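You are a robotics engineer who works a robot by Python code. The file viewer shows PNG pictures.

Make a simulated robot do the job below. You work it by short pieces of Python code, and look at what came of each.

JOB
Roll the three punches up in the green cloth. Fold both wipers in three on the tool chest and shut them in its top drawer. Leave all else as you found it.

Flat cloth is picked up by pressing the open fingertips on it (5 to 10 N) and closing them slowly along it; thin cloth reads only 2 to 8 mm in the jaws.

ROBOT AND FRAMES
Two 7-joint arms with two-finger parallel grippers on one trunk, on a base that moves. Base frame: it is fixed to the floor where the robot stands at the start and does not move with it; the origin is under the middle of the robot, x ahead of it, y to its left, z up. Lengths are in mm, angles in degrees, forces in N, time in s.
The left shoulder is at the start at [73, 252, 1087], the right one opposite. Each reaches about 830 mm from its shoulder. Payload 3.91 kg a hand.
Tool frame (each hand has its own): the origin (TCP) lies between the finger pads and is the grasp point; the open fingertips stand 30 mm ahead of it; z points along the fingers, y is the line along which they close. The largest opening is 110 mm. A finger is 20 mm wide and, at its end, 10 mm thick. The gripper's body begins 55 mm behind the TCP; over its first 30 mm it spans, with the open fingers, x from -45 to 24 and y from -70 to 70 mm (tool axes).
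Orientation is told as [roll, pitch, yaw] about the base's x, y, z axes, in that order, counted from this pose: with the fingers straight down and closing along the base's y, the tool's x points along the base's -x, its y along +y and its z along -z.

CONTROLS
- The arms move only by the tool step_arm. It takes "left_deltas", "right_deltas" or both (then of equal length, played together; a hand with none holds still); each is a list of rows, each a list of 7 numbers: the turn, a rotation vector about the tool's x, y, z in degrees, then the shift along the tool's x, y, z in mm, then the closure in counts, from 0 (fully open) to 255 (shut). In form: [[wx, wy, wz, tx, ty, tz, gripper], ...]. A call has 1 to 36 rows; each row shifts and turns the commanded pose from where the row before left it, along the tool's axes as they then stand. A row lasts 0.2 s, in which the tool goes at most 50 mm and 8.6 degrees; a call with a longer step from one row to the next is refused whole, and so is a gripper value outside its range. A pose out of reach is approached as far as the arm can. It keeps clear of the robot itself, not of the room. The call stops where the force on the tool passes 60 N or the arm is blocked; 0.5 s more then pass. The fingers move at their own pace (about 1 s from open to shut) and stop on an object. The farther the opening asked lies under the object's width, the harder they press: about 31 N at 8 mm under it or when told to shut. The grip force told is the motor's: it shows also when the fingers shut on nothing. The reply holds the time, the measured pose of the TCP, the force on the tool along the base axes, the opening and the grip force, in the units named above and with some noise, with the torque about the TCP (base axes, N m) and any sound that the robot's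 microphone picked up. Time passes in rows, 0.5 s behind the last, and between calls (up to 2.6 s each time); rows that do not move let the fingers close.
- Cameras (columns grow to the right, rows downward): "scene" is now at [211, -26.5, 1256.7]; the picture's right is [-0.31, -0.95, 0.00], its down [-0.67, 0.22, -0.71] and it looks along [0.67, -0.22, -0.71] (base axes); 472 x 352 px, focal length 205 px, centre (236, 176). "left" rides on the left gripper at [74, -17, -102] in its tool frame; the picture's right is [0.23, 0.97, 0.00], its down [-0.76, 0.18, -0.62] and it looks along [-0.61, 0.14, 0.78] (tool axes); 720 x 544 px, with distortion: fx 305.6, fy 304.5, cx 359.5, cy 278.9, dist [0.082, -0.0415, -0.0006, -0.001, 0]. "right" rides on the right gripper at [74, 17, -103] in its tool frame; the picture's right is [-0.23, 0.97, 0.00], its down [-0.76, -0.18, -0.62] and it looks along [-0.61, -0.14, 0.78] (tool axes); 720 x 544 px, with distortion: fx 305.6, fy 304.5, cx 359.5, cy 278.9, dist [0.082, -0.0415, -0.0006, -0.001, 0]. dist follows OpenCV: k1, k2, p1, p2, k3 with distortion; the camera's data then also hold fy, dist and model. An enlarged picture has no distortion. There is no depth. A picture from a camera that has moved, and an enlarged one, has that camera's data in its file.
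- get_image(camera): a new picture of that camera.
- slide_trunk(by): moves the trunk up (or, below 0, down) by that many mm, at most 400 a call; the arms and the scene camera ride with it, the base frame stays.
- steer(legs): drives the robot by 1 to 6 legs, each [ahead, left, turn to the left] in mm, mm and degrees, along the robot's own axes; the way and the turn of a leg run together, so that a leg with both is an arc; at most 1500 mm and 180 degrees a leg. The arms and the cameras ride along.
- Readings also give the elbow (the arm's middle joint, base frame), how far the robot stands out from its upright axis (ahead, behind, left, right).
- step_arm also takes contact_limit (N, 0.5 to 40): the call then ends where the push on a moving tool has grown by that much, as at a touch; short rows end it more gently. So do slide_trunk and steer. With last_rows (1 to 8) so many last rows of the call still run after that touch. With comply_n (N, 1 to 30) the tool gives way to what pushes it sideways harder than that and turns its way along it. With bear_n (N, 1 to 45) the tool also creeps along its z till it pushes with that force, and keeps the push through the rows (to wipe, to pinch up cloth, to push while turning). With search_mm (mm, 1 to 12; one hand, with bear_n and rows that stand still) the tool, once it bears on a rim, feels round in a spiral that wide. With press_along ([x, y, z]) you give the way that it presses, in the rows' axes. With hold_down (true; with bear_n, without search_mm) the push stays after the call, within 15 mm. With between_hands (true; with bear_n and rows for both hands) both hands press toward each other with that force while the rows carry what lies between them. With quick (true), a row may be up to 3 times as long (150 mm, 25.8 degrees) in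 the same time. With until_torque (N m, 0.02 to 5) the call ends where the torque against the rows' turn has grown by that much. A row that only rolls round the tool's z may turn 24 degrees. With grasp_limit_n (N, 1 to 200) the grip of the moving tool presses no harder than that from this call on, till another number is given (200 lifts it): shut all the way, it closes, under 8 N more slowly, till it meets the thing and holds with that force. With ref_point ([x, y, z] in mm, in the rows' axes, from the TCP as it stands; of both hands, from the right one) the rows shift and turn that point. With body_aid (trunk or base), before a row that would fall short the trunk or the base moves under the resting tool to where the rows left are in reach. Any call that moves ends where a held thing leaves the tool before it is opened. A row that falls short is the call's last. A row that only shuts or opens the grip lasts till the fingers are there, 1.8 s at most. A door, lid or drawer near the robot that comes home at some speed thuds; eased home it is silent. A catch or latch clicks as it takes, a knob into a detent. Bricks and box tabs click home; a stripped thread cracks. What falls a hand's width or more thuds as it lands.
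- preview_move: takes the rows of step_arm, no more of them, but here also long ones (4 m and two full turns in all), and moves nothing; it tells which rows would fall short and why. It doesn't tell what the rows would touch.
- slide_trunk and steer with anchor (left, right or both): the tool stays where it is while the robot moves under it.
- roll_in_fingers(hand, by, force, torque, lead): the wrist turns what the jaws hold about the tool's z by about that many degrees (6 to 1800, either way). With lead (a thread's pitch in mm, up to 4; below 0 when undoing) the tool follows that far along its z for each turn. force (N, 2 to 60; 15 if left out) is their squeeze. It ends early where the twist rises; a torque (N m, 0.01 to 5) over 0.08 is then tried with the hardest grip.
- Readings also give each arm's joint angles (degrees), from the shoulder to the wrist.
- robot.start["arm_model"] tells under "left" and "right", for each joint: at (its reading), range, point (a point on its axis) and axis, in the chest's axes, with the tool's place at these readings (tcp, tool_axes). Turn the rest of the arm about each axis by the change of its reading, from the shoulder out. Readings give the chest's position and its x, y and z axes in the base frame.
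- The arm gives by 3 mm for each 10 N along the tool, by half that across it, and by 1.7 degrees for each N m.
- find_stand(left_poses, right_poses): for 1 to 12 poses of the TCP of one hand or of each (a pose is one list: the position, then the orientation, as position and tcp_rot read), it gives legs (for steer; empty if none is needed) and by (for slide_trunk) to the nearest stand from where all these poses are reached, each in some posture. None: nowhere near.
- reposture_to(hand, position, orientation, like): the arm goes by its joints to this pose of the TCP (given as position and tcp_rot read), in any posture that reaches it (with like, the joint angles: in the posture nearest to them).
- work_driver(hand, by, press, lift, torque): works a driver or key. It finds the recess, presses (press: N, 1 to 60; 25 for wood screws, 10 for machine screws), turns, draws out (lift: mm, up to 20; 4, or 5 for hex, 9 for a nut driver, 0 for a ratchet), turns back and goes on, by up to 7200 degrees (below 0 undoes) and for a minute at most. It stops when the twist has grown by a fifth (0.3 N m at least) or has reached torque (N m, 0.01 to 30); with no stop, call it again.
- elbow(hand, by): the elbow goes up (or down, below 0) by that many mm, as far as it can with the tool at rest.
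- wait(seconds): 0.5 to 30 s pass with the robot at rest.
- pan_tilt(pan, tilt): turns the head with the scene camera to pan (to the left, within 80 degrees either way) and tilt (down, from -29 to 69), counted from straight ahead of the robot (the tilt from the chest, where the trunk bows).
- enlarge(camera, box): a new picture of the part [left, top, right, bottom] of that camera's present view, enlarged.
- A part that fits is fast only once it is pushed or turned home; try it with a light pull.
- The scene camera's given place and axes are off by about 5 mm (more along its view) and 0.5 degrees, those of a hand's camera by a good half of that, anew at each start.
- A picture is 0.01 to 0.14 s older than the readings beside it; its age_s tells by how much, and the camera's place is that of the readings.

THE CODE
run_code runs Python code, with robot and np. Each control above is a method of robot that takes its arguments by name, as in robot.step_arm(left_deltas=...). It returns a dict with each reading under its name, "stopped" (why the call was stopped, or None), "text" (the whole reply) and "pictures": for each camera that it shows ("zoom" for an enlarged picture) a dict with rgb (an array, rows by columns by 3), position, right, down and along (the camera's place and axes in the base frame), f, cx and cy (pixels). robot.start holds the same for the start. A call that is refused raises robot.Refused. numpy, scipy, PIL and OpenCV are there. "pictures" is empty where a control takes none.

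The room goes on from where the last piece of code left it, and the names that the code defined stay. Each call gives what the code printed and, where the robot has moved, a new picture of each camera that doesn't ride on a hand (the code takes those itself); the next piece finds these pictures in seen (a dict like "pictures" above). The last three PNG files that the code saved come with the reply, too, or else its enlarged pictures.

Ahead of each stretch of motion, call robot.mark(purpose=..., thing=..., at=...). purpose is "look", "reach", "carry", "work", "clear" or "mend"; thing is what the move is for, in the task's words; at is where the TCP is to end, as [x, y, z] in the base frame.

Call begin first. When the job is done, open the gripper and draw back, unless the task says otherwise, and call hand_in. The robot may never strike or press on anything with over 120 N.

Request:
begin()

```text
The code runs in /workdir/runs/start0.
time_s: 0.0
left_position: [430.3, -8.4, 1052.2]
left_tcp_rot: [-0.4, -0.4, -0.1]
left_ft_force: [0.0, 0.0, 0.0]
left_torque: [0.0, 0.0, 0.0]
left_finger_gap: 110.0
left_grasp_force: 0.1
left_joint angles: [137.2, 12.3, -82.0, 97.6, -72.6, 98.5, -92.2]
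left_elbow: [390.0, 294.1, 1184.9]
right_position: [368.7, -467.4, 1041.9]
right_tcp_rot: [0.4, -0.1, 0.1]
right_ft_force: [0.0, 0.0, 0.0]
right_torque: [0.0, 0.0, 0.0]
right_finger_gap: 110.0
right_grasp_force: 0.1
right_joint angles: [43.6, 105.5, 2.7, 115.3, 110.9, -97.2, 25.1]
right_elbow: [81.9, -572.1, 1182.1]
trunk travel left (down, up): [-351.0, 163.0]
robot x, y, heading: [-0.5, 0.7, -0.1]
stands out: [480.0, 310.0, 350.0, 650.0]
chest position: [55.8, 0.1, 1097.4]
chest axes: [[0.8601, 0.0, -0.51], [0.0, 1.0, 0.0], [0.51, 0.0, 0.8601]]
head pan, tilt: [-18.4, 45.1]
at 0 s; pictures: scene
```

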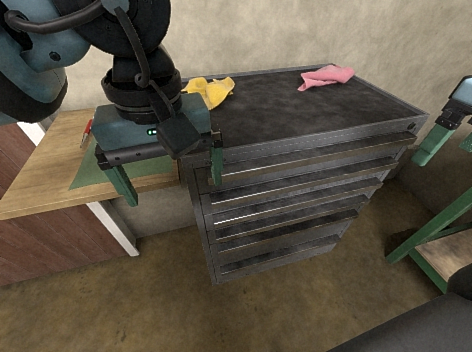

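```python
import numpy as np, cv2, json
from PIL import Image
def save(p,name,scale=1):
    im=Image.fromarray(p['rgb'])
    if scale!=1: im=im.resize((int(im.width*scale),int(im.height*scale)),Image.LANCZOS)
    im.save(name)
print(robot.start.keys())
print({k:v for k,v in robot.start.items() if k not in('pictures','text')})
L=robot.get_image(camera='left')['pictures']['left']
R=robot.get_image(camera='right')['pictures']['right']
S=robot.get_image(camera='scene')['pictures']['scene']
for p in (L,R,S): print({k:v for k,v in p.items() if k!='rgb'})
save(L,'l.png',1.5);save(R,'r.png',1.5);save(S,'s.png',3)
```

```text
dict_keys(['stopped', 'text', 'time_s', 'left_position', 'left_tcp_rot', 'left_ft_force', 'left_torque', 'left_finger_gap', 'left_grasp_force', 'left_joint angles', 'left_elbow', 'right_position', 'right_tcp_rot', 'right_ft_force', 'right_torque', 'right_finger_gap', 'right_grasp_force', 'right_joint angles', 'right_elbow', 'trunk travel left (down, up)', 'robot x, y, heading', 'stands out', 'chest position', 'chest axes', 'head pan, tilt', 'pictures', 'arm_model'])
{'stopped': None, 'time_s': 0.0, 'left_position': [430.3, -8.4, 1052.2], 'left_tcp_rot': [-0.4, -0.4, -0.1], 'left_ft_force': [0.0, 0.0, 0.0], 'left_torque': [0.0, 0.0, 0.0], 'left_finger_gap': 110.0, 'left_grasp_force': 0.1, 'left_joint angles': [137.2, 12.3, -82.0, 97.6, -72.6, 98.5, -92.2], 'left_elbow': [390.0, 294.1, 1184.9], 'right_position': [368.7, -467.4, 1041.9], 'right_tcp_rot': [0.4, -0.1, 0.1], 'right_ft_force': [0.0, 0.0, 0.0], 'right_torque': [0.0, 0.0, 0.0], 'right_finger_gap': 110.0, 'right_grasp_force': 0.1, 'right_joint angles': [43.6, 105.5, 2.7, 115.3, 110.9, -97.2, 25.1], 'right_elbow': [81.9, -572.1, 1182.1], 'trunk travel left (down, up)': [-351.0, 163.0], 'robot x, y, heading':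 [-0.5, 0.7, -0.1], 'stands out': [480.0, 310.0, 350.0, 650.0], 'chest position': [55.8, 0.1, 1097.4], 'chest axes': [[0.8601, 0.0, -0.51], [0.0, 1.0, 0.0], [0.51, 0.0, 0.8601]], 'head pan, tilt': [-18.4, 45.1], 'arm_model': {'left': {'at': [137.2, 12.25, -81.96, 97.64, -72.63, 98.53, -92.22], 'range': [[-66.0, 170.0], [-23.0, 147.0], [-147.0, 147.0], [2.0, 144.0], [-164.0, 164.0], [-115.0, 115.0], [-172.0, 172.0]], 'point': [[20.0, 182.0, 0.0], [20.0, 252.0, 0.0], [86.3, 273.2, 71.6], [242.2, 293.6, 246.1], [257.3, 199.0, 283.3], [247.2, -7.2, 315.0], [275.6, -7.6, 267.9]], 'axis': [[0.0, -1.0, 0.0], [-0.7338, 0.0, 0.6794], [-0.6639, -0.2123, -0.7171], [0.7467, -0.1366, -0.651], [0.0484, 0.9872, -0.1517], [0.856, 0.0373, 0.5156], [-0.5162, 0.0066, 0.8565]], 'slides': [False, False, False, False, False, False, False], 'tcp': [345.3, -8.5, 152.3], 'tool_axes': [[-0.8565, 0.0014, -0.5162], [0.0046, 1.0, -0.0049], [0.5162, -0.0066, -0.8565]]}, 'right': {'at': [43.55, 105.47, 2.67, 115.27, 110.89, -97.22, 25.13], 'range': [[-66.0, 170.0], [-23.0, 147.0], [-147.0, 147.0], [2.0, 144.0], [-164.0, 164.0], [-115.0, 115.0], [-172.0, 172.0]], 'point': [[20.0, -182.0, 0.0], [20.0, -252.0, 0.0], [1.7, -348.2, 19.3], [-20.4, -572.4, 86.0], [52.8, -556.8, 156.4], [200.2, -468.5, 275.3], [228.3, -468.2, 228.1]], 'axis': [[0.0, -1.0, 0.0], [-0.7248, 0.0, -0.689], [-0.1838, -0.9638, 0.1934], [-0.697, 0.2665, 0.6657], [0.7052, 0.4226, 0.5693], [0.3696, -0.9043, 0.2134], [0.5115, 0.0063, -0.8593]], 'slides': [False, False, False, False, False, False, False], 'tcp': [297.3, -467.3, 112.1], 'tool_axes': [[-0.8593, -0.0024, -0.5115], [-0.0053, 1.0, 0.0042], [0.5115, 0.0063, -0.8593]]}}}
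{'position': array([ 356.8,  -24.7, 1154.7]), 'right': array([-0.2266,  0.974 , -0.0084]), 'down': array([0.7572, 0.1815, 0.6274]), 'along': array([ 0.6126,  0.1358, -0.7786]), 'f': 305.6, 'cx': 359.5, 'cy': 278.9, 'fy': 304.5, 'dist': array([ 0.082 , -0.0415, -0.0006, -0.001 ,  0.    ]), 'model': 'radial', 'age_s': 0.027}
{'position': array([ 295. , -452.3, 1145.5]), 'right': array([0.2237, 0.9747, 0.0065]), 'down': array([ 0.7611, -0.1788,  0.6235]), 'along': array([ 0.6089, -0.1345, -0.7818]), 'f': 305.6, 'cx': 359.5, 'cy': 278.9, 'fy': 304.5, 'dist': array([ 0.082 , -0.0415, -0.0006, -0.001 ,  0.    ]), 'model': 'radial', 'age_s': 0.04}
{'position': array([ 211. ,  -26.5, 1256.7]), 'right': array([-0.3149, -0.9491,  0.    ]), 'down': array([-0.6725,  0.2232, -0.7057]), 'along': array([ 0.6698, -0.2222, -0.7085]), 'f': 204.9, 'cx': 236.0, 'cy': 176.0, 'age_s': 0.033}
at 0 s; pictures: l.png, r.png, s.png
```

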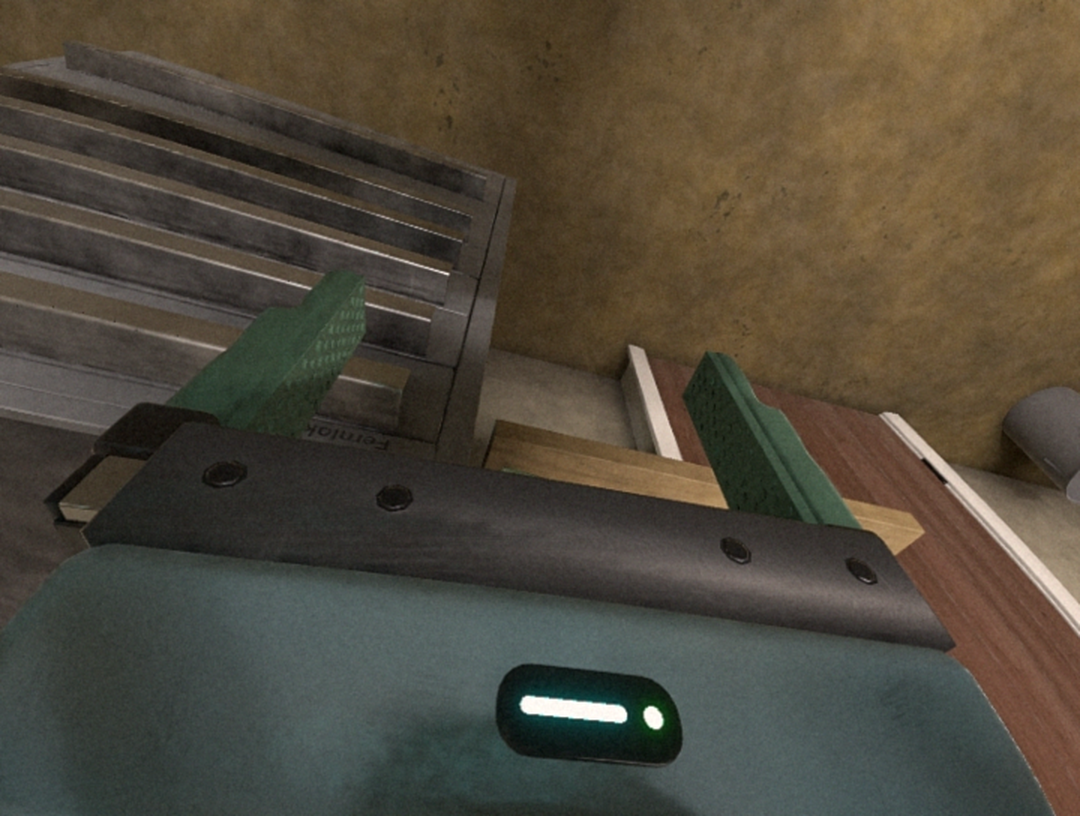

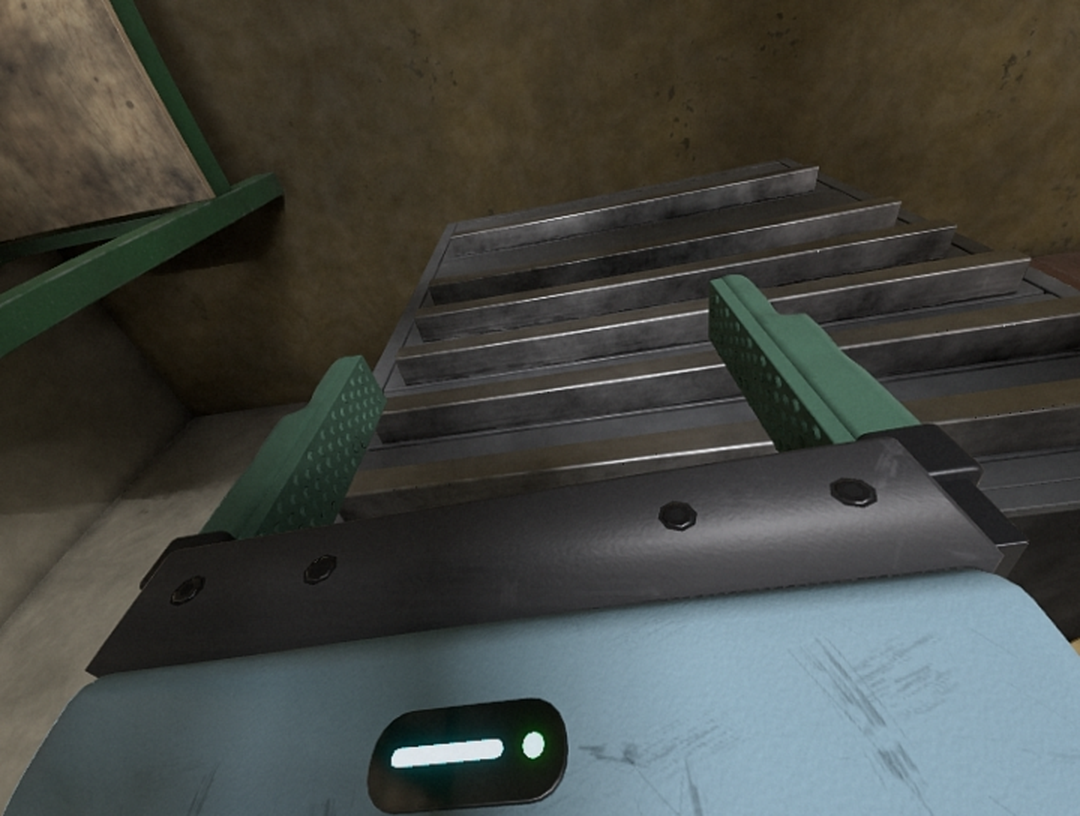

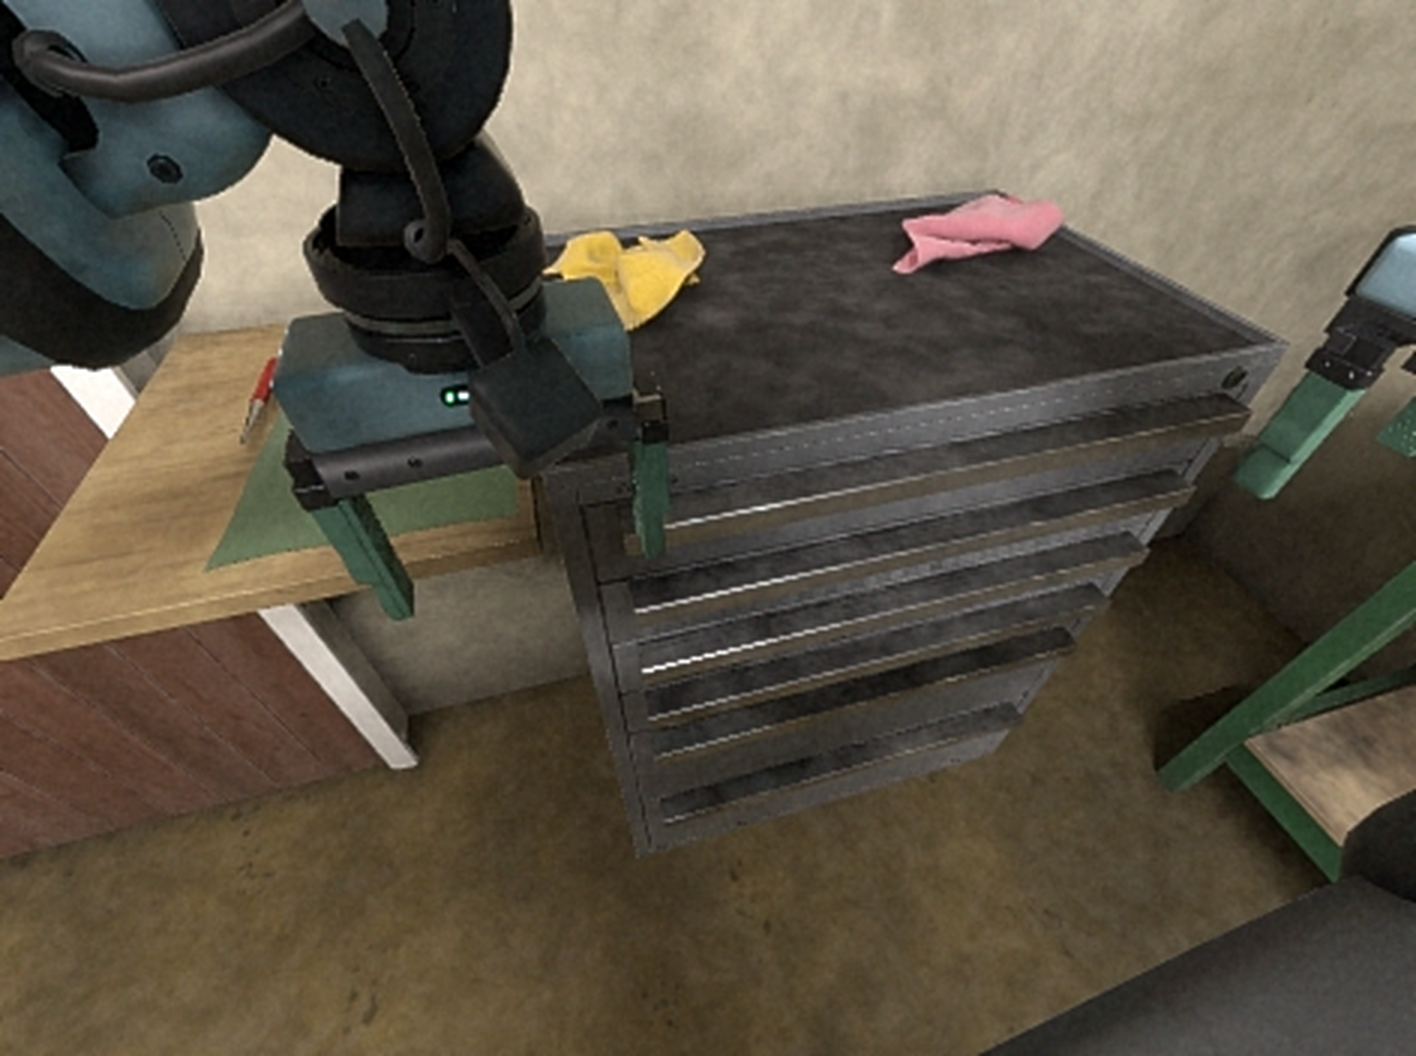

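```python
def zoom(cam,box,name):
    p=robot.enlarge(camera=cam,box=box)['pictures']['zoom']
    save(p,name); return p
Z1=zoom('scene',[160,55,260,130],'z1.png')
Z2=zoom('scene',[280,40,380,115],'z2.png')
Z3=zoom('scene',[0,90,200,240],'z3.png')
for p in (Z1,Z2,Z3): print(p['rgb'].shape,{k:v for k,v in p.items() if k!='rgb'})
import inspect
print([m for m in dir(robot) if not m.startswith('_')])
```

```text
(352, 472, 3) {'position': array([ 211. ,  -26.5, 1256.7]), 'right': array([-0.3149, -0.9491,  0.    ]), 'down': array([-0.6725,  0.2232, -0.7057]), 'along': array([ 0.6698, -0.2222, -0.7085]), 'f': 961.5, 'cx': 358.0, 'cy': 567.9, 'age_s': 0.033}
(352, 472, 3) {'position': array([ 211. ,  -26.5, 1256.7]), 'right': array([-0.3149, -0.9491,  0.    ]), 'down': array([-0.6725,  0.2232, -0.7057]), 'along': array([ 0.6698, -0.2222, -0.7085]), 'f': 961.5, 'cx': -205.2, 'cy': 638.3, 'age_s': 0.033}
(352, 472, 3) {'position': array([ 211. ,  -26.5, 1256.7]), 'right': array([-0.3149, -0.9491,  0.    ]), 'down': array([-0.6725,  0.2232, -0.7057]), 'along': array([ 0.6698, -0.2222, -0.7085]), 'f': 480.7, 'cx': 553.8, 'cy': 201.8, 'age_s': 0.033}
['Refused', 'start']
at 0 s; pictures: z1.png, z2.png, z3.png
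```

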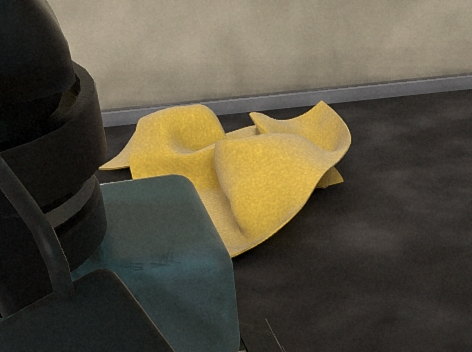

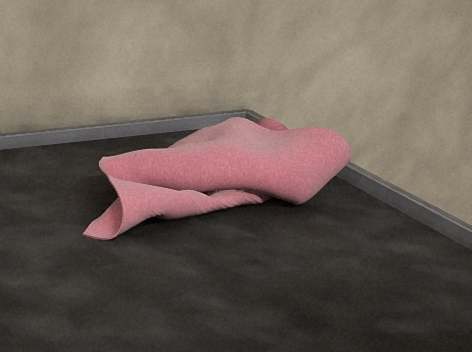

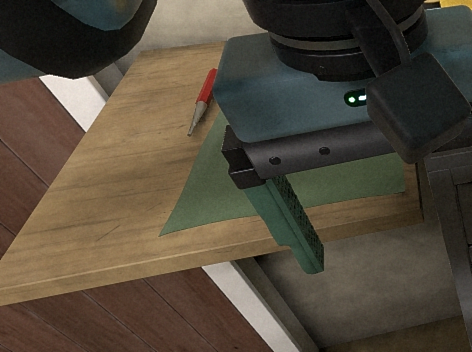

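```python
from scipy.spatial.transform import Rotation as Rot
def ray(p,u,v):
    fx=p['f'];fy=p.get('fy',fx)
    if 'dist' in p and p['dist'] is not None:
        K=np.array([[fx,0,p['cx']],[0,fy,p['cy']],[0,0,1.]])
        x,y=cv2.undistortPointsIter(np.array([[[u,v]]],float),K,np.array(p['dist'],float),None,None,(3,50,1e-9))[0,0]
    else: x=(u-p['cx'])/fx;y=(v-p['cy'])/fy
    d=np.array(p['along'])+x*np.array(p['right'])+y*np.array(p['down'])
    return np.array(p['position'],float),d/np.linalg.norm(d)
def bp(p,u,v,z):
    o,d=ray(p,u,v); return o+d*(z-o[2])/d[2]
def bpx(p,u,v,x):
    o,d=ray(p,u,v); return o+d*(x-o[0])/d[0]
def proj(p,P):
    P=np.atleast_2d(np.array(P,float))-np.array(p['position'])
    X=P@np.array(p['right']);Y=P@np.array(p['down']);Z=P@np.array(p['along'])
    x=X/Z;y=Y/Z
    if 'dist' in p and p['dist'] is not None:
        k1,k2,p1,p2,k3=p['dist'];r2=x*x+y*y
        g=1+k1*r2+k2*r2*r2+k3*r2**3
        x,y=x*g+2*p1*x*y+p2*(r2+2*x*x),y*g+p1*(r2+2*y*y)+2*p2*x*y
    return np.stack([p['f']*x+p['cx'],p.get('fy',p['f'])*y+p['cy']],-1).squeeze()
def tri(*obs):
    A=np.zeros((3,3));b=np.zeros(3);rs=[]
    for p,u,v in obs:
        o,d=ray(p,u,v);M=np.eye(3)-np.outer(d,d);A+=M;b+=M@o;rs.append((o,M))
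    X=np.linalg.solve(A,b)
    return X,[round(float(np.linalg.norm(M@(X-o))),1) for o,M in rs]
np.set_printoptions(precision=1,suppress=True)
print('floor FL',bp(S,638/3,857/3,0),'FR',bp(S,996/3,755/3,0))
print('L cam FL',bp(L,516/1.5,180/1.5,0), 'R cam FR', bp(R,447/1.5,224/1.5,0),'R cam FL',bp(R,785/1.5,158/1.5,0))
for z in (800,850,900,950,1000):
    print(z,'top FR',bp(S,1285/3,343/3,z),'BR',bp(S,997/3,190/3,z),'FL',bp(S,540/3,465/3,z))
print('table FL');
for z in (700,750,800,850,900):
    print(z,bp(S,0,637/3,z),bp(Z3,420,212,z),bp(Z3,138,48,z), bp(Z3,160,236,z))
print(tri((Z3,424,222),(L,495/1.5,422/1.5)))
```

```text
floor FL [611.  -20.3   0. ] FR [ 566.2 -784.4    0. ]
L cam FL [605.1 -30.2   0. ] R cam FR [ 565.1 -729.3    0. ] R cam FL [606.7  27.9   0. ]
800 top FR [  741.8 -1113.    800. ] BR [ 1481.5 -1154.    800. ] FL [803.1 -16.2 800. ]
850 top FR [ 683.7 -994.1  850. ] BR [ 1342.4 -1030.5   850. ] FL [738.3 -17.3 850. ]
900 top FR [ 625.6 -875.1  900. ] BR [1203.3 -907.1  900. ] FL [673.5 -18.5 900. ]
950 top FR [ 567.5 -756.1  950. ] BR [1064.2 -783.7  950. ] FL [608.6 -19.6 950. ]
1000 top FR [ 509.4 -637.2 1000. ] BR [ 925.1 -660.2 1000. ] FL [ 543.8  -20.7 1000. ]
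table FL
700 [820.9 581.6 700. ] [782.9   9.4 700. ] [1545.7  581.7  700. ] [856.6 392.6 700. ]
750 [766.1 526.9 750. ] [731.5   6.2 750. ] [1425.9  527.1  750. ] [798.7 355.  750. ]
800 [711.3 472.3 800. ] [680.1   3.  800. ] [1306.   472.4  800. ] [740.7 317.3 800. ]
850 [656.5 417.7 850. ] [628.8  -0.2 850. ] [1186.1  417.8  850. ] [682.7 279.7 850. ]
900 [601.8 363.1 900. ] [577.4  -3.5 900. ] [1066.2  363.2  900. ] [624.7 242.  900. ]
(array([599.4,  -5.8, 862.1]), [2.5, 2.5])
at 0 s; pictures: none, as the robot has not moved
```

```python
R0=np.diag([-1.,1,-1])
def RM(rpy): return Rot.from_euler('xyz',rpy,degrees=True).as_matrix()@R0
def RPY(R): return Rot.from_matrix(R@R0.T).as_euler('xyz',degrees=True)
ST=dict(robot.start)
GR={'left':0,'right':0}
def upd(r,show=True):
    for k,v in r.items():
        if k not in('pictures',): ST[k]=v
    if show: st(r)
    return r
def st(r=None):
    r=r or ST
    s=f"t={ST['time_s']} stop={r.get('stopped')}"
    for h in('left','right'):
        s+=f"\n {h[0].upper()} p={ST[h+'_position']} r={ST[h+'_tcp_rot']} F={ST[h+'_ft_force']} gap={ST[h+'_finger_gap']} gf={ST[h+'_grasp_force']}"
    print(s)
def pose(h): return np.array(ST[h+'_position'],float),RM(ST[h+'_tcp_rot'])
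def rows_from(p0,Ra,seq):
    rows=[];p=p0;R=Ra
    for q,Rq,g in seq:
        w=Rot.from_matrix(R.T@Rq).as_rotvec(degrees=True)
        t=R.T@(q-p)
        rows.append([*map(float,w),*map(float,t),float(g)]);p=q;R=Rq
    return rows
p,Rr=pose('left')
rows=rows_from(p,Rr,[(p+np.array([0,300,0]),RM([0,0,40]),0)])
r=robot.preview_move(left_deltas=rows); print(r)
```

```text
{'stopped': None, 'text': 'every row is in reach', 'every row is in reach': '', 'pictures': {}}
at 0 s; pictures: scene
```

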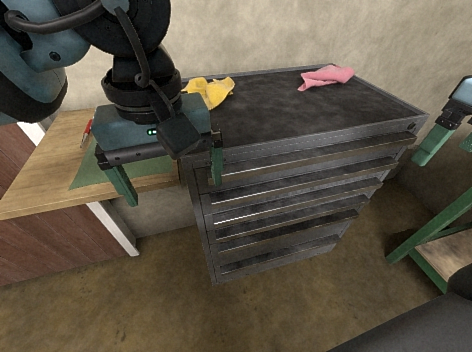

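```python
from scipy.spatial.transform import Slerp
from scipy.interpolate import PchipInterpolator
def _wp(h,wps):
    p0,Ra=pose(h);P=[p0];Rs=[Ra];G=[GR[h]]
    for w in wps:
        P.append(np.array(w[0],float))
        r=w[1] if len(w)>1 else None
        Rs.append(Rs[-1] if r is None else (np.array(r) if np.ndim(r)==2 else RM(r)))
        G.append(w[2] if len(w)>2 and w[2] is not None else G[-1])
    return np.array(P),Rs,np.array(G,float)
def _segT(P,Rs,v,w):
    return np.array([max(np.linalg.norm(P[i+1]-P[i])/v,np.degrees(Rot.from_matrix(Rs[i].T@Rs[i+1]).magnitude())/w,0.3) for i in range(len(P)-1)])
def _ease(n,ramp=2):
    w=np.ones(n)
    for i in range(min(ramp,n)):
        f=(i+1)/(ramp+1); w[i]=min(w[i],f); w[n-1-i]=min(w[n-1-i],f)
    return np.cumsum(w)/w.sum()
def _sample(P,Rs,G,T,s):
    t=np.r_[0,np.cumsum(T)];t=t/t[-1];s=np.clip(s,0,1)
    Q=PchipInterpolator(t,P)(s) if len(P)>2 else P[0]+np.outer(s,P[1]-P[0])
    RR=Slerp(t,Rot.from_matrix(np.array(Rs)))(s).as_matrix()
    g=np.round(np.interp(s,t,G))
    return list(zip(Q,RR,g))
def plan(left=None,right=None,v=40,w=7,hold=0,n=None):
    D={h:_wp(h,x) for h,x in(('left',left),('right',right)) if x}
    T={h:_segT(D[h][0],D[h][1],v,w) for h in D}
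    if len(D)==2 and len(T['left'])==len(T['right']):
        m=np.maximum(T['left'],T['right']);T={h:m for h in D}
    N=n or int(np.ceil(max(t.sum() for t in T.values())))+(2 if max(t.sum() for t in T.values())>1.5 else 1)
    while True:
        s=_ease(N);out={};ok=True
        for h in D:
            P,Rs,G=D[h];seq=_sample(P,Rs,G,T[h],s);seq+= [seq[-1]]*hold
            rows=rows_from(P[0],Rs[0],seq);a=np.array(rows)
            if np.linalg.norm(a[:,:3],axis=1).max()>8.5 or np.linalg.norm(a[:,3:6],axis=1).max()>49.5: ok=False
            out[h+'_deltas']=rows
        if ok: return out
        N+=1
def run(pl,show=True,**kw):
    n=len(next(iter(pl.values())));k=int(np.ceil(n/36));sz=int(np.ceil(n/k))
    for i in range(0,n,sz):
        part={a:b[i:i+sz] for a,b in pl.items()}
        r=robot.step_arm(**part,**kw);upd(r,False)
        for a,b in part.items(): GR[a[:-7]]=b[-1][6]
        if r.get('stopped'): break
    if show: st(r)
    return r
def prev(pl):
    n=len(next(iter(pl.values())))
    if n>36:
        out={}
        for a,b in pl.items():
            nb=[]
            k=int(np.ceil(n/36))
            for i in range(0,n,k):
                R=np.eye(3);t=np.zeros(3)
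                for r in b[i:i+k]:
                    t=t+R@np.array(r[3:6]);R=R@Rot.from_rotvec(r[:3],degrees=True).as_matrix()
                nb.append([*map(float,Rot.from_matrix(R).as_rotvec(degrees=True)),*map(float,t),r[6]])
            out[a]=nb
        pl=out
    return robot.preview_move(**pl)['text']
def move(left=None,right=None,v=40,w=7,hold=0,n=None,check=True,show=True,**kw):
    pl=plan(left,right,v,w,hold,n)
    if check:
        t=prev(pl)
        if 'every row is in reach' not in t:
            raise RuntimeError('NOT MOVED: '+t)
    return run(pl,show=show,**kw)
def mark(purpose,thing,at): robot.mark(purpose=purpose,thing=thing,at=[float(x) for x in at])
def img(cam): return robot.get_image(camera=cam)['pictures'][cam]
mark('look','green cloth and punches',[400,380,1060])
r=move(left=[([400,380,1060],[0,0,0])])
r=upd(robot.pan_tilt(pan=10,tilt=33))
print(r['text'])
S2=img('scene');save(S2,'s.png',3)
```

```text
t=2.8 stop=None
 L p=[399.6, 380.1, 1059.6] r=[0.0, -0.1, -0.2] F=[0.3, -0.1, -0.2] gap=110.0 gf=0.0
 R p=[368.7, -467.3, 1042.0] r=[0.4, -0.1, 0.1] F=[0.3, -0.3, -0.1] gap=110.0 gf=0.0
t=4.1 stop=None
 L p=[400.2, 379.5, 1059.9] r=[0.2, -0.1, -0.2] F=[0.4, 0.1, 0.0] gap=110.0 gf=0.0
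 R p=[368.7, -467.4, 1041.9] r=[0.4, -0.1, 0.1] F=[0.3, -0.3, 0.0] gap=110.0 gf=0.0
time_s: 4.1
left_position: [400.2, 379.5, 1059.9]
left_tcp_rot: [0.2, -0.1, -0.2]
left_ft_force: [0.4, 0.1, 0.0]
left_torque: [-0.02, 0.04, -0.01]
left_finger_gap: 110.0
left_grasp_force: 0.0
left_joint angles: [138.7, 74.2, -80.2, 116.9, -72.6, 111.6, -133.7]
left_elbow: [184.9, 564.1, 1127.9]
right_position: [368.7, -467.4, 1041.9]
right_tcp_rot: [0.4, -0.1, 0.1]
right_ft_force: [0.3, -0.3, 0.0]
right_torque: [0.04, 0.03, -0.01]
right_finger_gap: 110.0
right_grasp_force: 0.0
right_joint angles: [43.6, 105.5, 2.7, 115.2, 111.0, -97.3, 25.1]
right_elbow: [82.0, -571.9, 1181.2]
trunk travel left (down, up): [-351.0, 163.0]
robot x, y, heading: [-0.5, 0.7, -0.1]
stands out: [450.0, 310.0, 640.0, 650.0]
chest position: [55.9, 0.1, 1096.9]
chest axes: [[0.8599, 0.0, -0.5105], [0.0, 1.0, 0.0], [0.5105, 0.0, 0.8599]]
head pan, tilt: [9.9, 33.0]
at 4 s; pictures: scene, s.png
```

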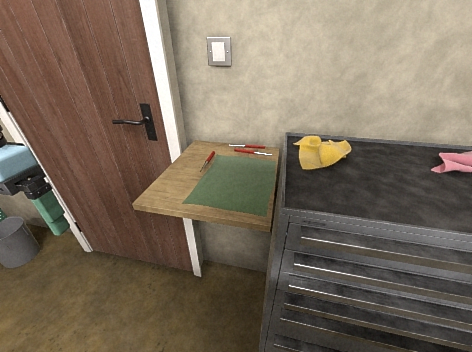

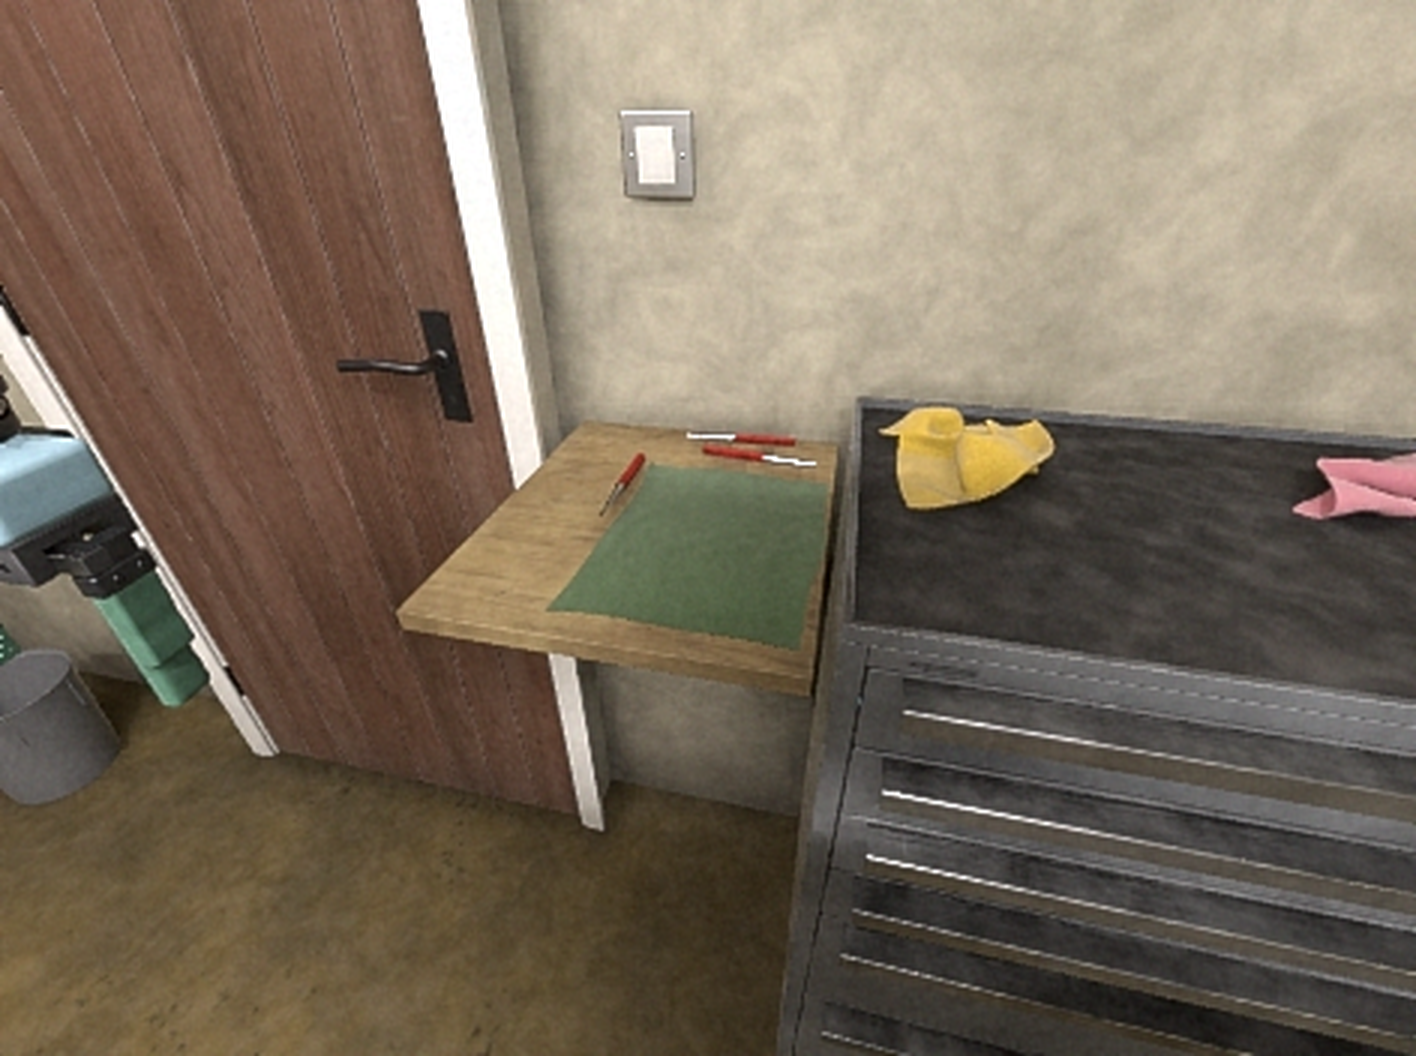

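```python
def zoom(cam,box,name=None,scale=2):
    p=robot.enlarge(camera=cam,box=[float(b) for b in box])['pictures']['zoom']
    if name: save(p,name,scale)
    return p
A1=zoom('scene',[125,120,285,240],'z1.png',3)
A2=zoom('scene',[195,125,280,188],'z2.png',3)
A3=zoom('scene',[280,120,360,180],'z3.png',3)
print({k:v for k,v in A1.items() if k!='rgb'})
```

```text
{'position': array([ 222.4,   15.7, 1274.8]), 'right': array([ 0.2, -1. ,  0. ]), 'down': array([-0.5, -0.1, -0.8]), 'along': array([ 0.8,  0.1, -0.5]), 'f': 600.9, 'cx': 326.9, 'cy': 164.3, 'age_s': 0.023}
at 4 s; pictures: z1.png, z2.png, z3.png
```

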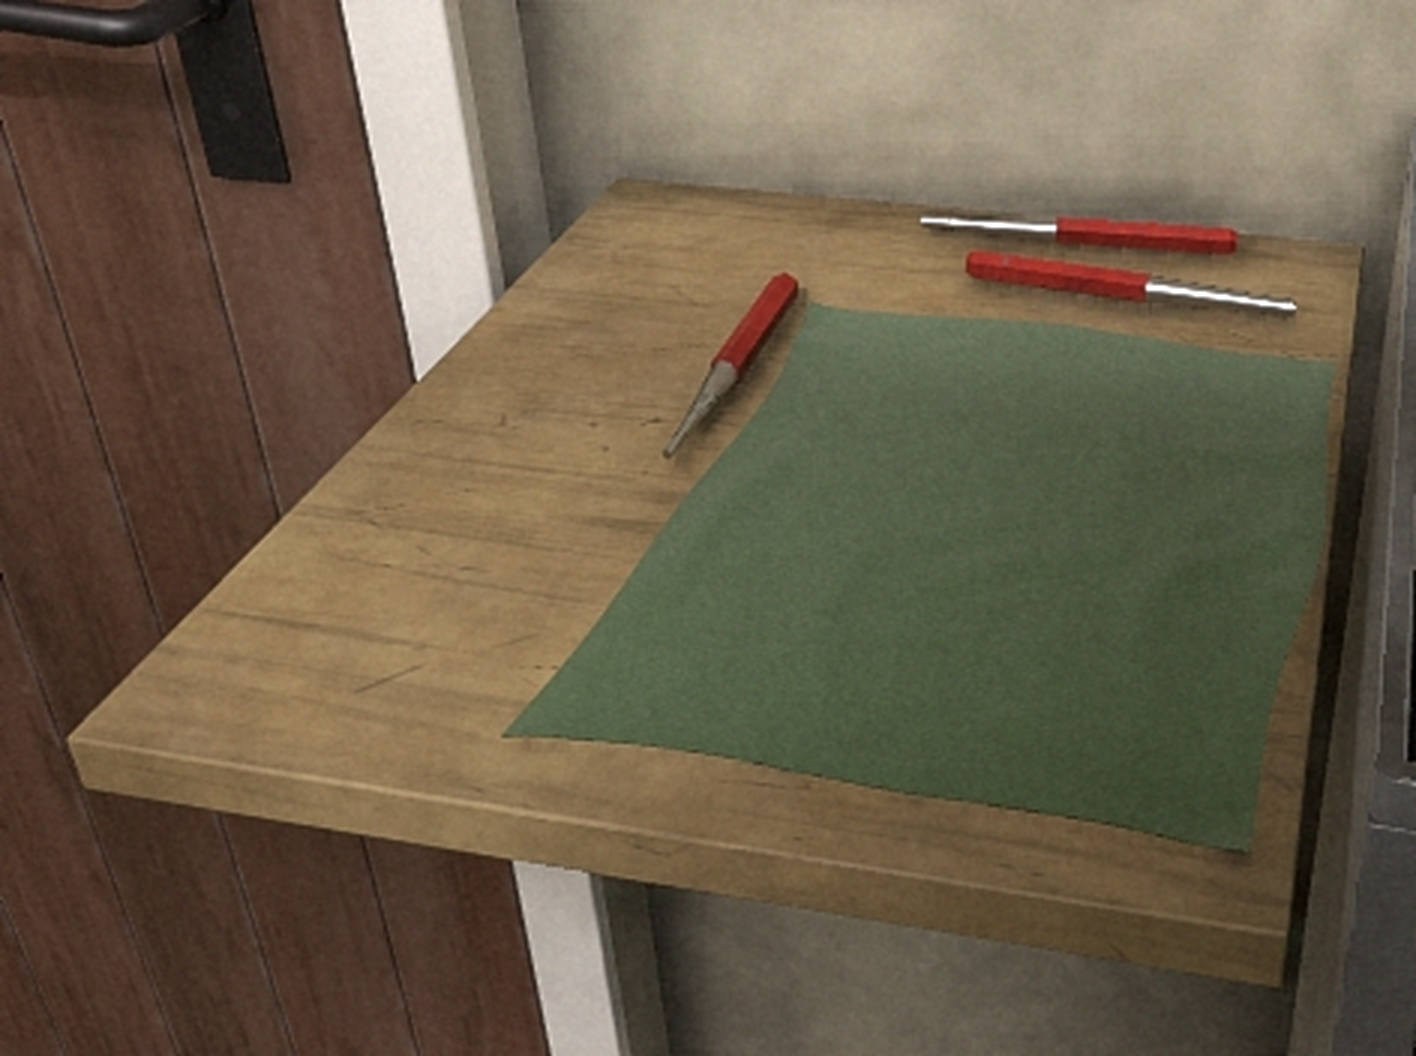

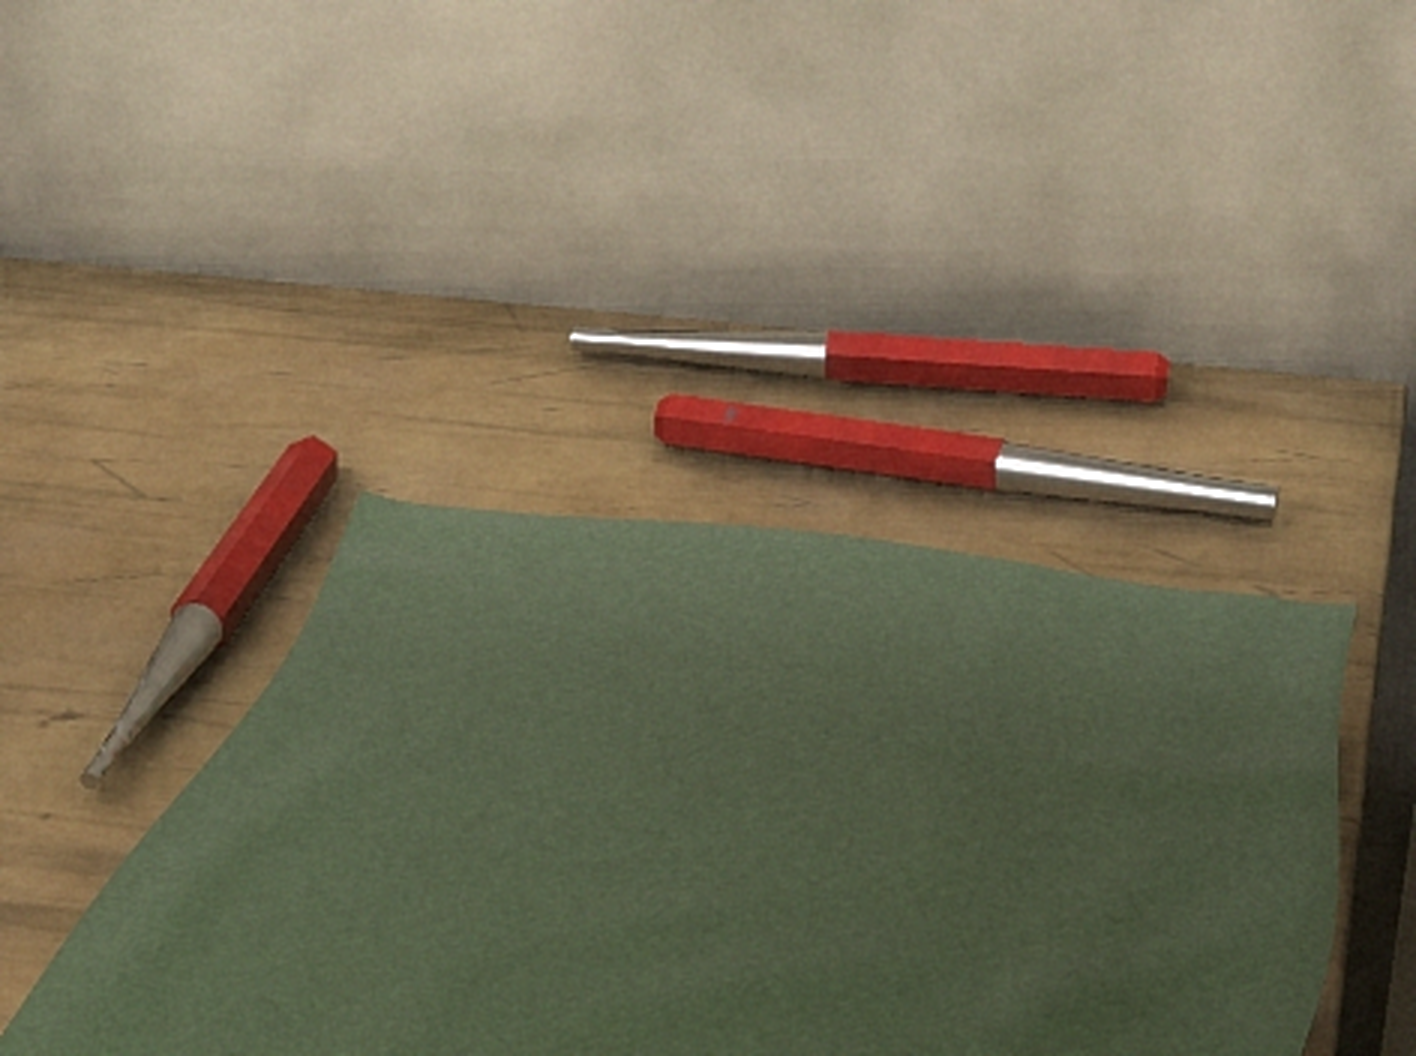

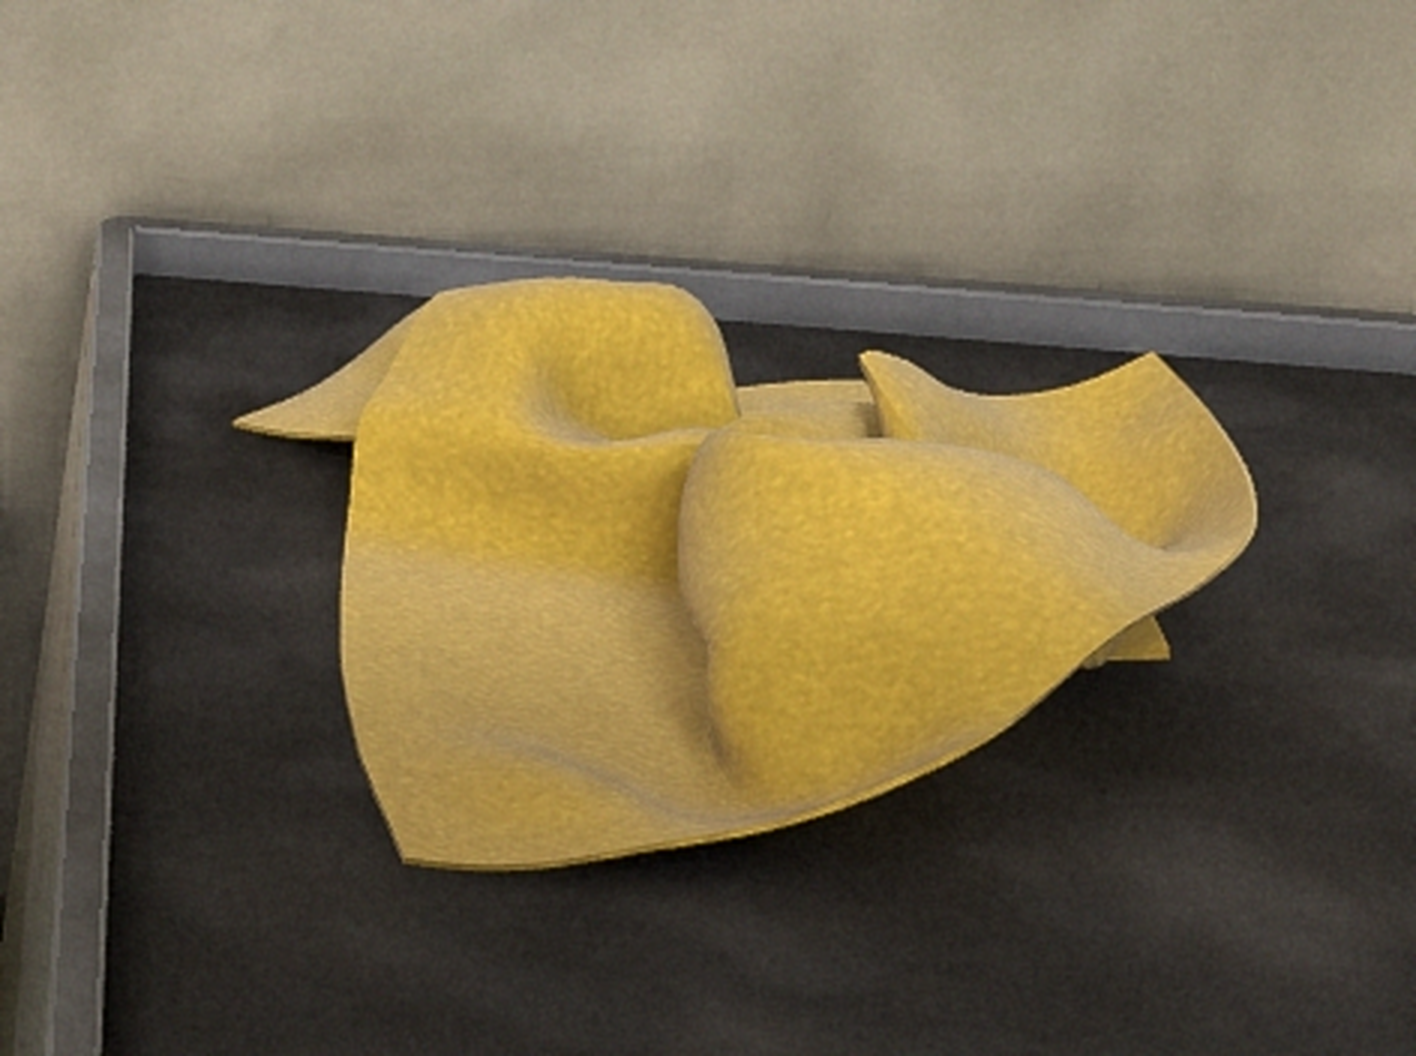

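```python
print('table FR top',tri((A1,1287/3,935/3),(L,495/1.5,422/1.5)))
print('cloth FL',tri((A1,503/3,737/3),(Z3,160,236)))
print('table FR low',tri((A1,1280/3,987/3),(L,497/1.5,421/1.5)))
for z in (880,890,900):
    print('z',z)
    for n,(u,v) in dict(tFL=(70,738),tFR=(1287,933),tBR=(1362,246),tBL=(617,180),cFL=(503,737),cFR=(1250,852),cBR=(1335,360),cBL=(808,302)).items():
        print(' ',n,bp(A1,u/3,v/3,z))
    for n,(u,v) in dict(p1tip=(92,778),p1end=(316,452),p2tip=(1276,505),p2end=(657,420),p3tip=(572,340),p3end=(1167,380)).items():
        print(' ',n,bp(A2,u/3,v/3,z+7))
print('floor',bp(S2,610/3,778/3,0),bp(S2,795/3,815/3,0))
for z in (940,950,960): print(bp(S2,860/3,398/3,z),bp(S2,845/3,625/3,z))
```

```text
table FR top (array([543.7,  -8.7, 935.6]), [5.4, 5.4])
cloth FL (array([603.3, 227.3, 919.6]), [0.9, 0.9])
table FR low (array([586. ,  -7.7, 876.6]), [0.1, 0.1])
z 880
  tFL [621.9 392.5 880. ]
  tFR [603.9  -8.8 880. ]
  tBR [1081.9  -32.   880. ]
  tBL [1097.3  370.4  880. ]
  cFL [647.  250.8 880. ]
  cFR [635.5   3.5 880. ]
  cBR [957.6 -19.5 880. ]
  cBL [972.7 230.4 880. ]
  p1tip [817.9 248.8 887. ]
  p1end [979.1 242.2 887. ]
  p2tip [991.3   0.6 887. ]
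  p2end [1012.3  160.   887. ]
  p3tip [1057.   191.5  887. ]
  p3end [1059.2   31.   887. ]
z 890
  tFL [611.8 382.9 890. ]
  tFR [594.2  -8.2 890. ]
  tBR [1060.1  -30.7  890. ]
  tBL [1075.2  361.4  890. ]
  cFL [636.3 244.9 890. ]
  cFR [625.1   3.8 890. ]
  cBR [939.  -18.6 890. ]
  cBL [953.7 225.  890. ]
  p1tip [802.5 242.8 897. ]
  p1end [959.6 236.3 897. ]
  p2tip [971.5   0.9 897. ]
  p2end [991.9 156.2 897. ]
  p3tip [1035.5  186.9  897. ]
  p3end [1037.7   30.6  897. ]
z 900
  tFL [601.6 373.4 900. ]
  tFR [584.6  -7.6 900. ]
  tBR [1038.3  -29.5  900. ]
  tBL [1053.   352.4  900. ]
  cFL [625.5 238.9 900. ]
  cFR [614.6   4.1 900. ]
  cBR [920.4 -17.7 900. ]
  cBL [934.7 219.5 900. ]
  p1tip [787.2 236.8 907. ]
  p1end [940.1 230.5 907. ]
  p2tip [951.6   1.3 907. ]
  p2end [971.5 152.5 907. ]
  p3tip [1014.   182.4  907. ]
  p3end [1016.1   30.2  907. ]
floor [1057.9  393.9    0. ] [1039.1  -37.9    0. ]
[1117.2  -57.3  940. ] [607.9 -29.1 940. ]
[1090.5  -55.2  950. ] [596.4 -27.8 950. ]
[1063.8  -53.   960. ] [584.9 -26.4 960. ]
at 4 s; pictures: none, as the robot has not moved
```

```python
import time
L2=img('left');save(L2,'l.png',1.5)
print(robot.find_stand(left_poses=[[960,240,930,0,0,0],[700,120,930,0,0,-90]],right_poses=[[985,110,930,0,0,90],[700,120,930,0,0,90]])['text'])
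print(robot.find_stand(left_poses=[[960,240,930,0,0,0],[985,110,930,0,0,90],[1030,80,930,0,-25,0]])['text'])
print(robot.find_stand(left_poses=[[650,190,930,0,0,-90],[900,190,930,0,0,-90]],right_poses=[[650,50,930,0,0,90],[900,50,930,0,0,90]])['text'])
```

```text
legs: [[450.0, 225.0, 0.0]]
by: 100.0
legs: [[300.0, 0.0, 0.0], [0.0, 0.0, -30.0]]
by: 0.0
legs: [[375.0, 150.0, 0.0]]
by: 0.0
at 4 s; pictures: scene, l.png
```

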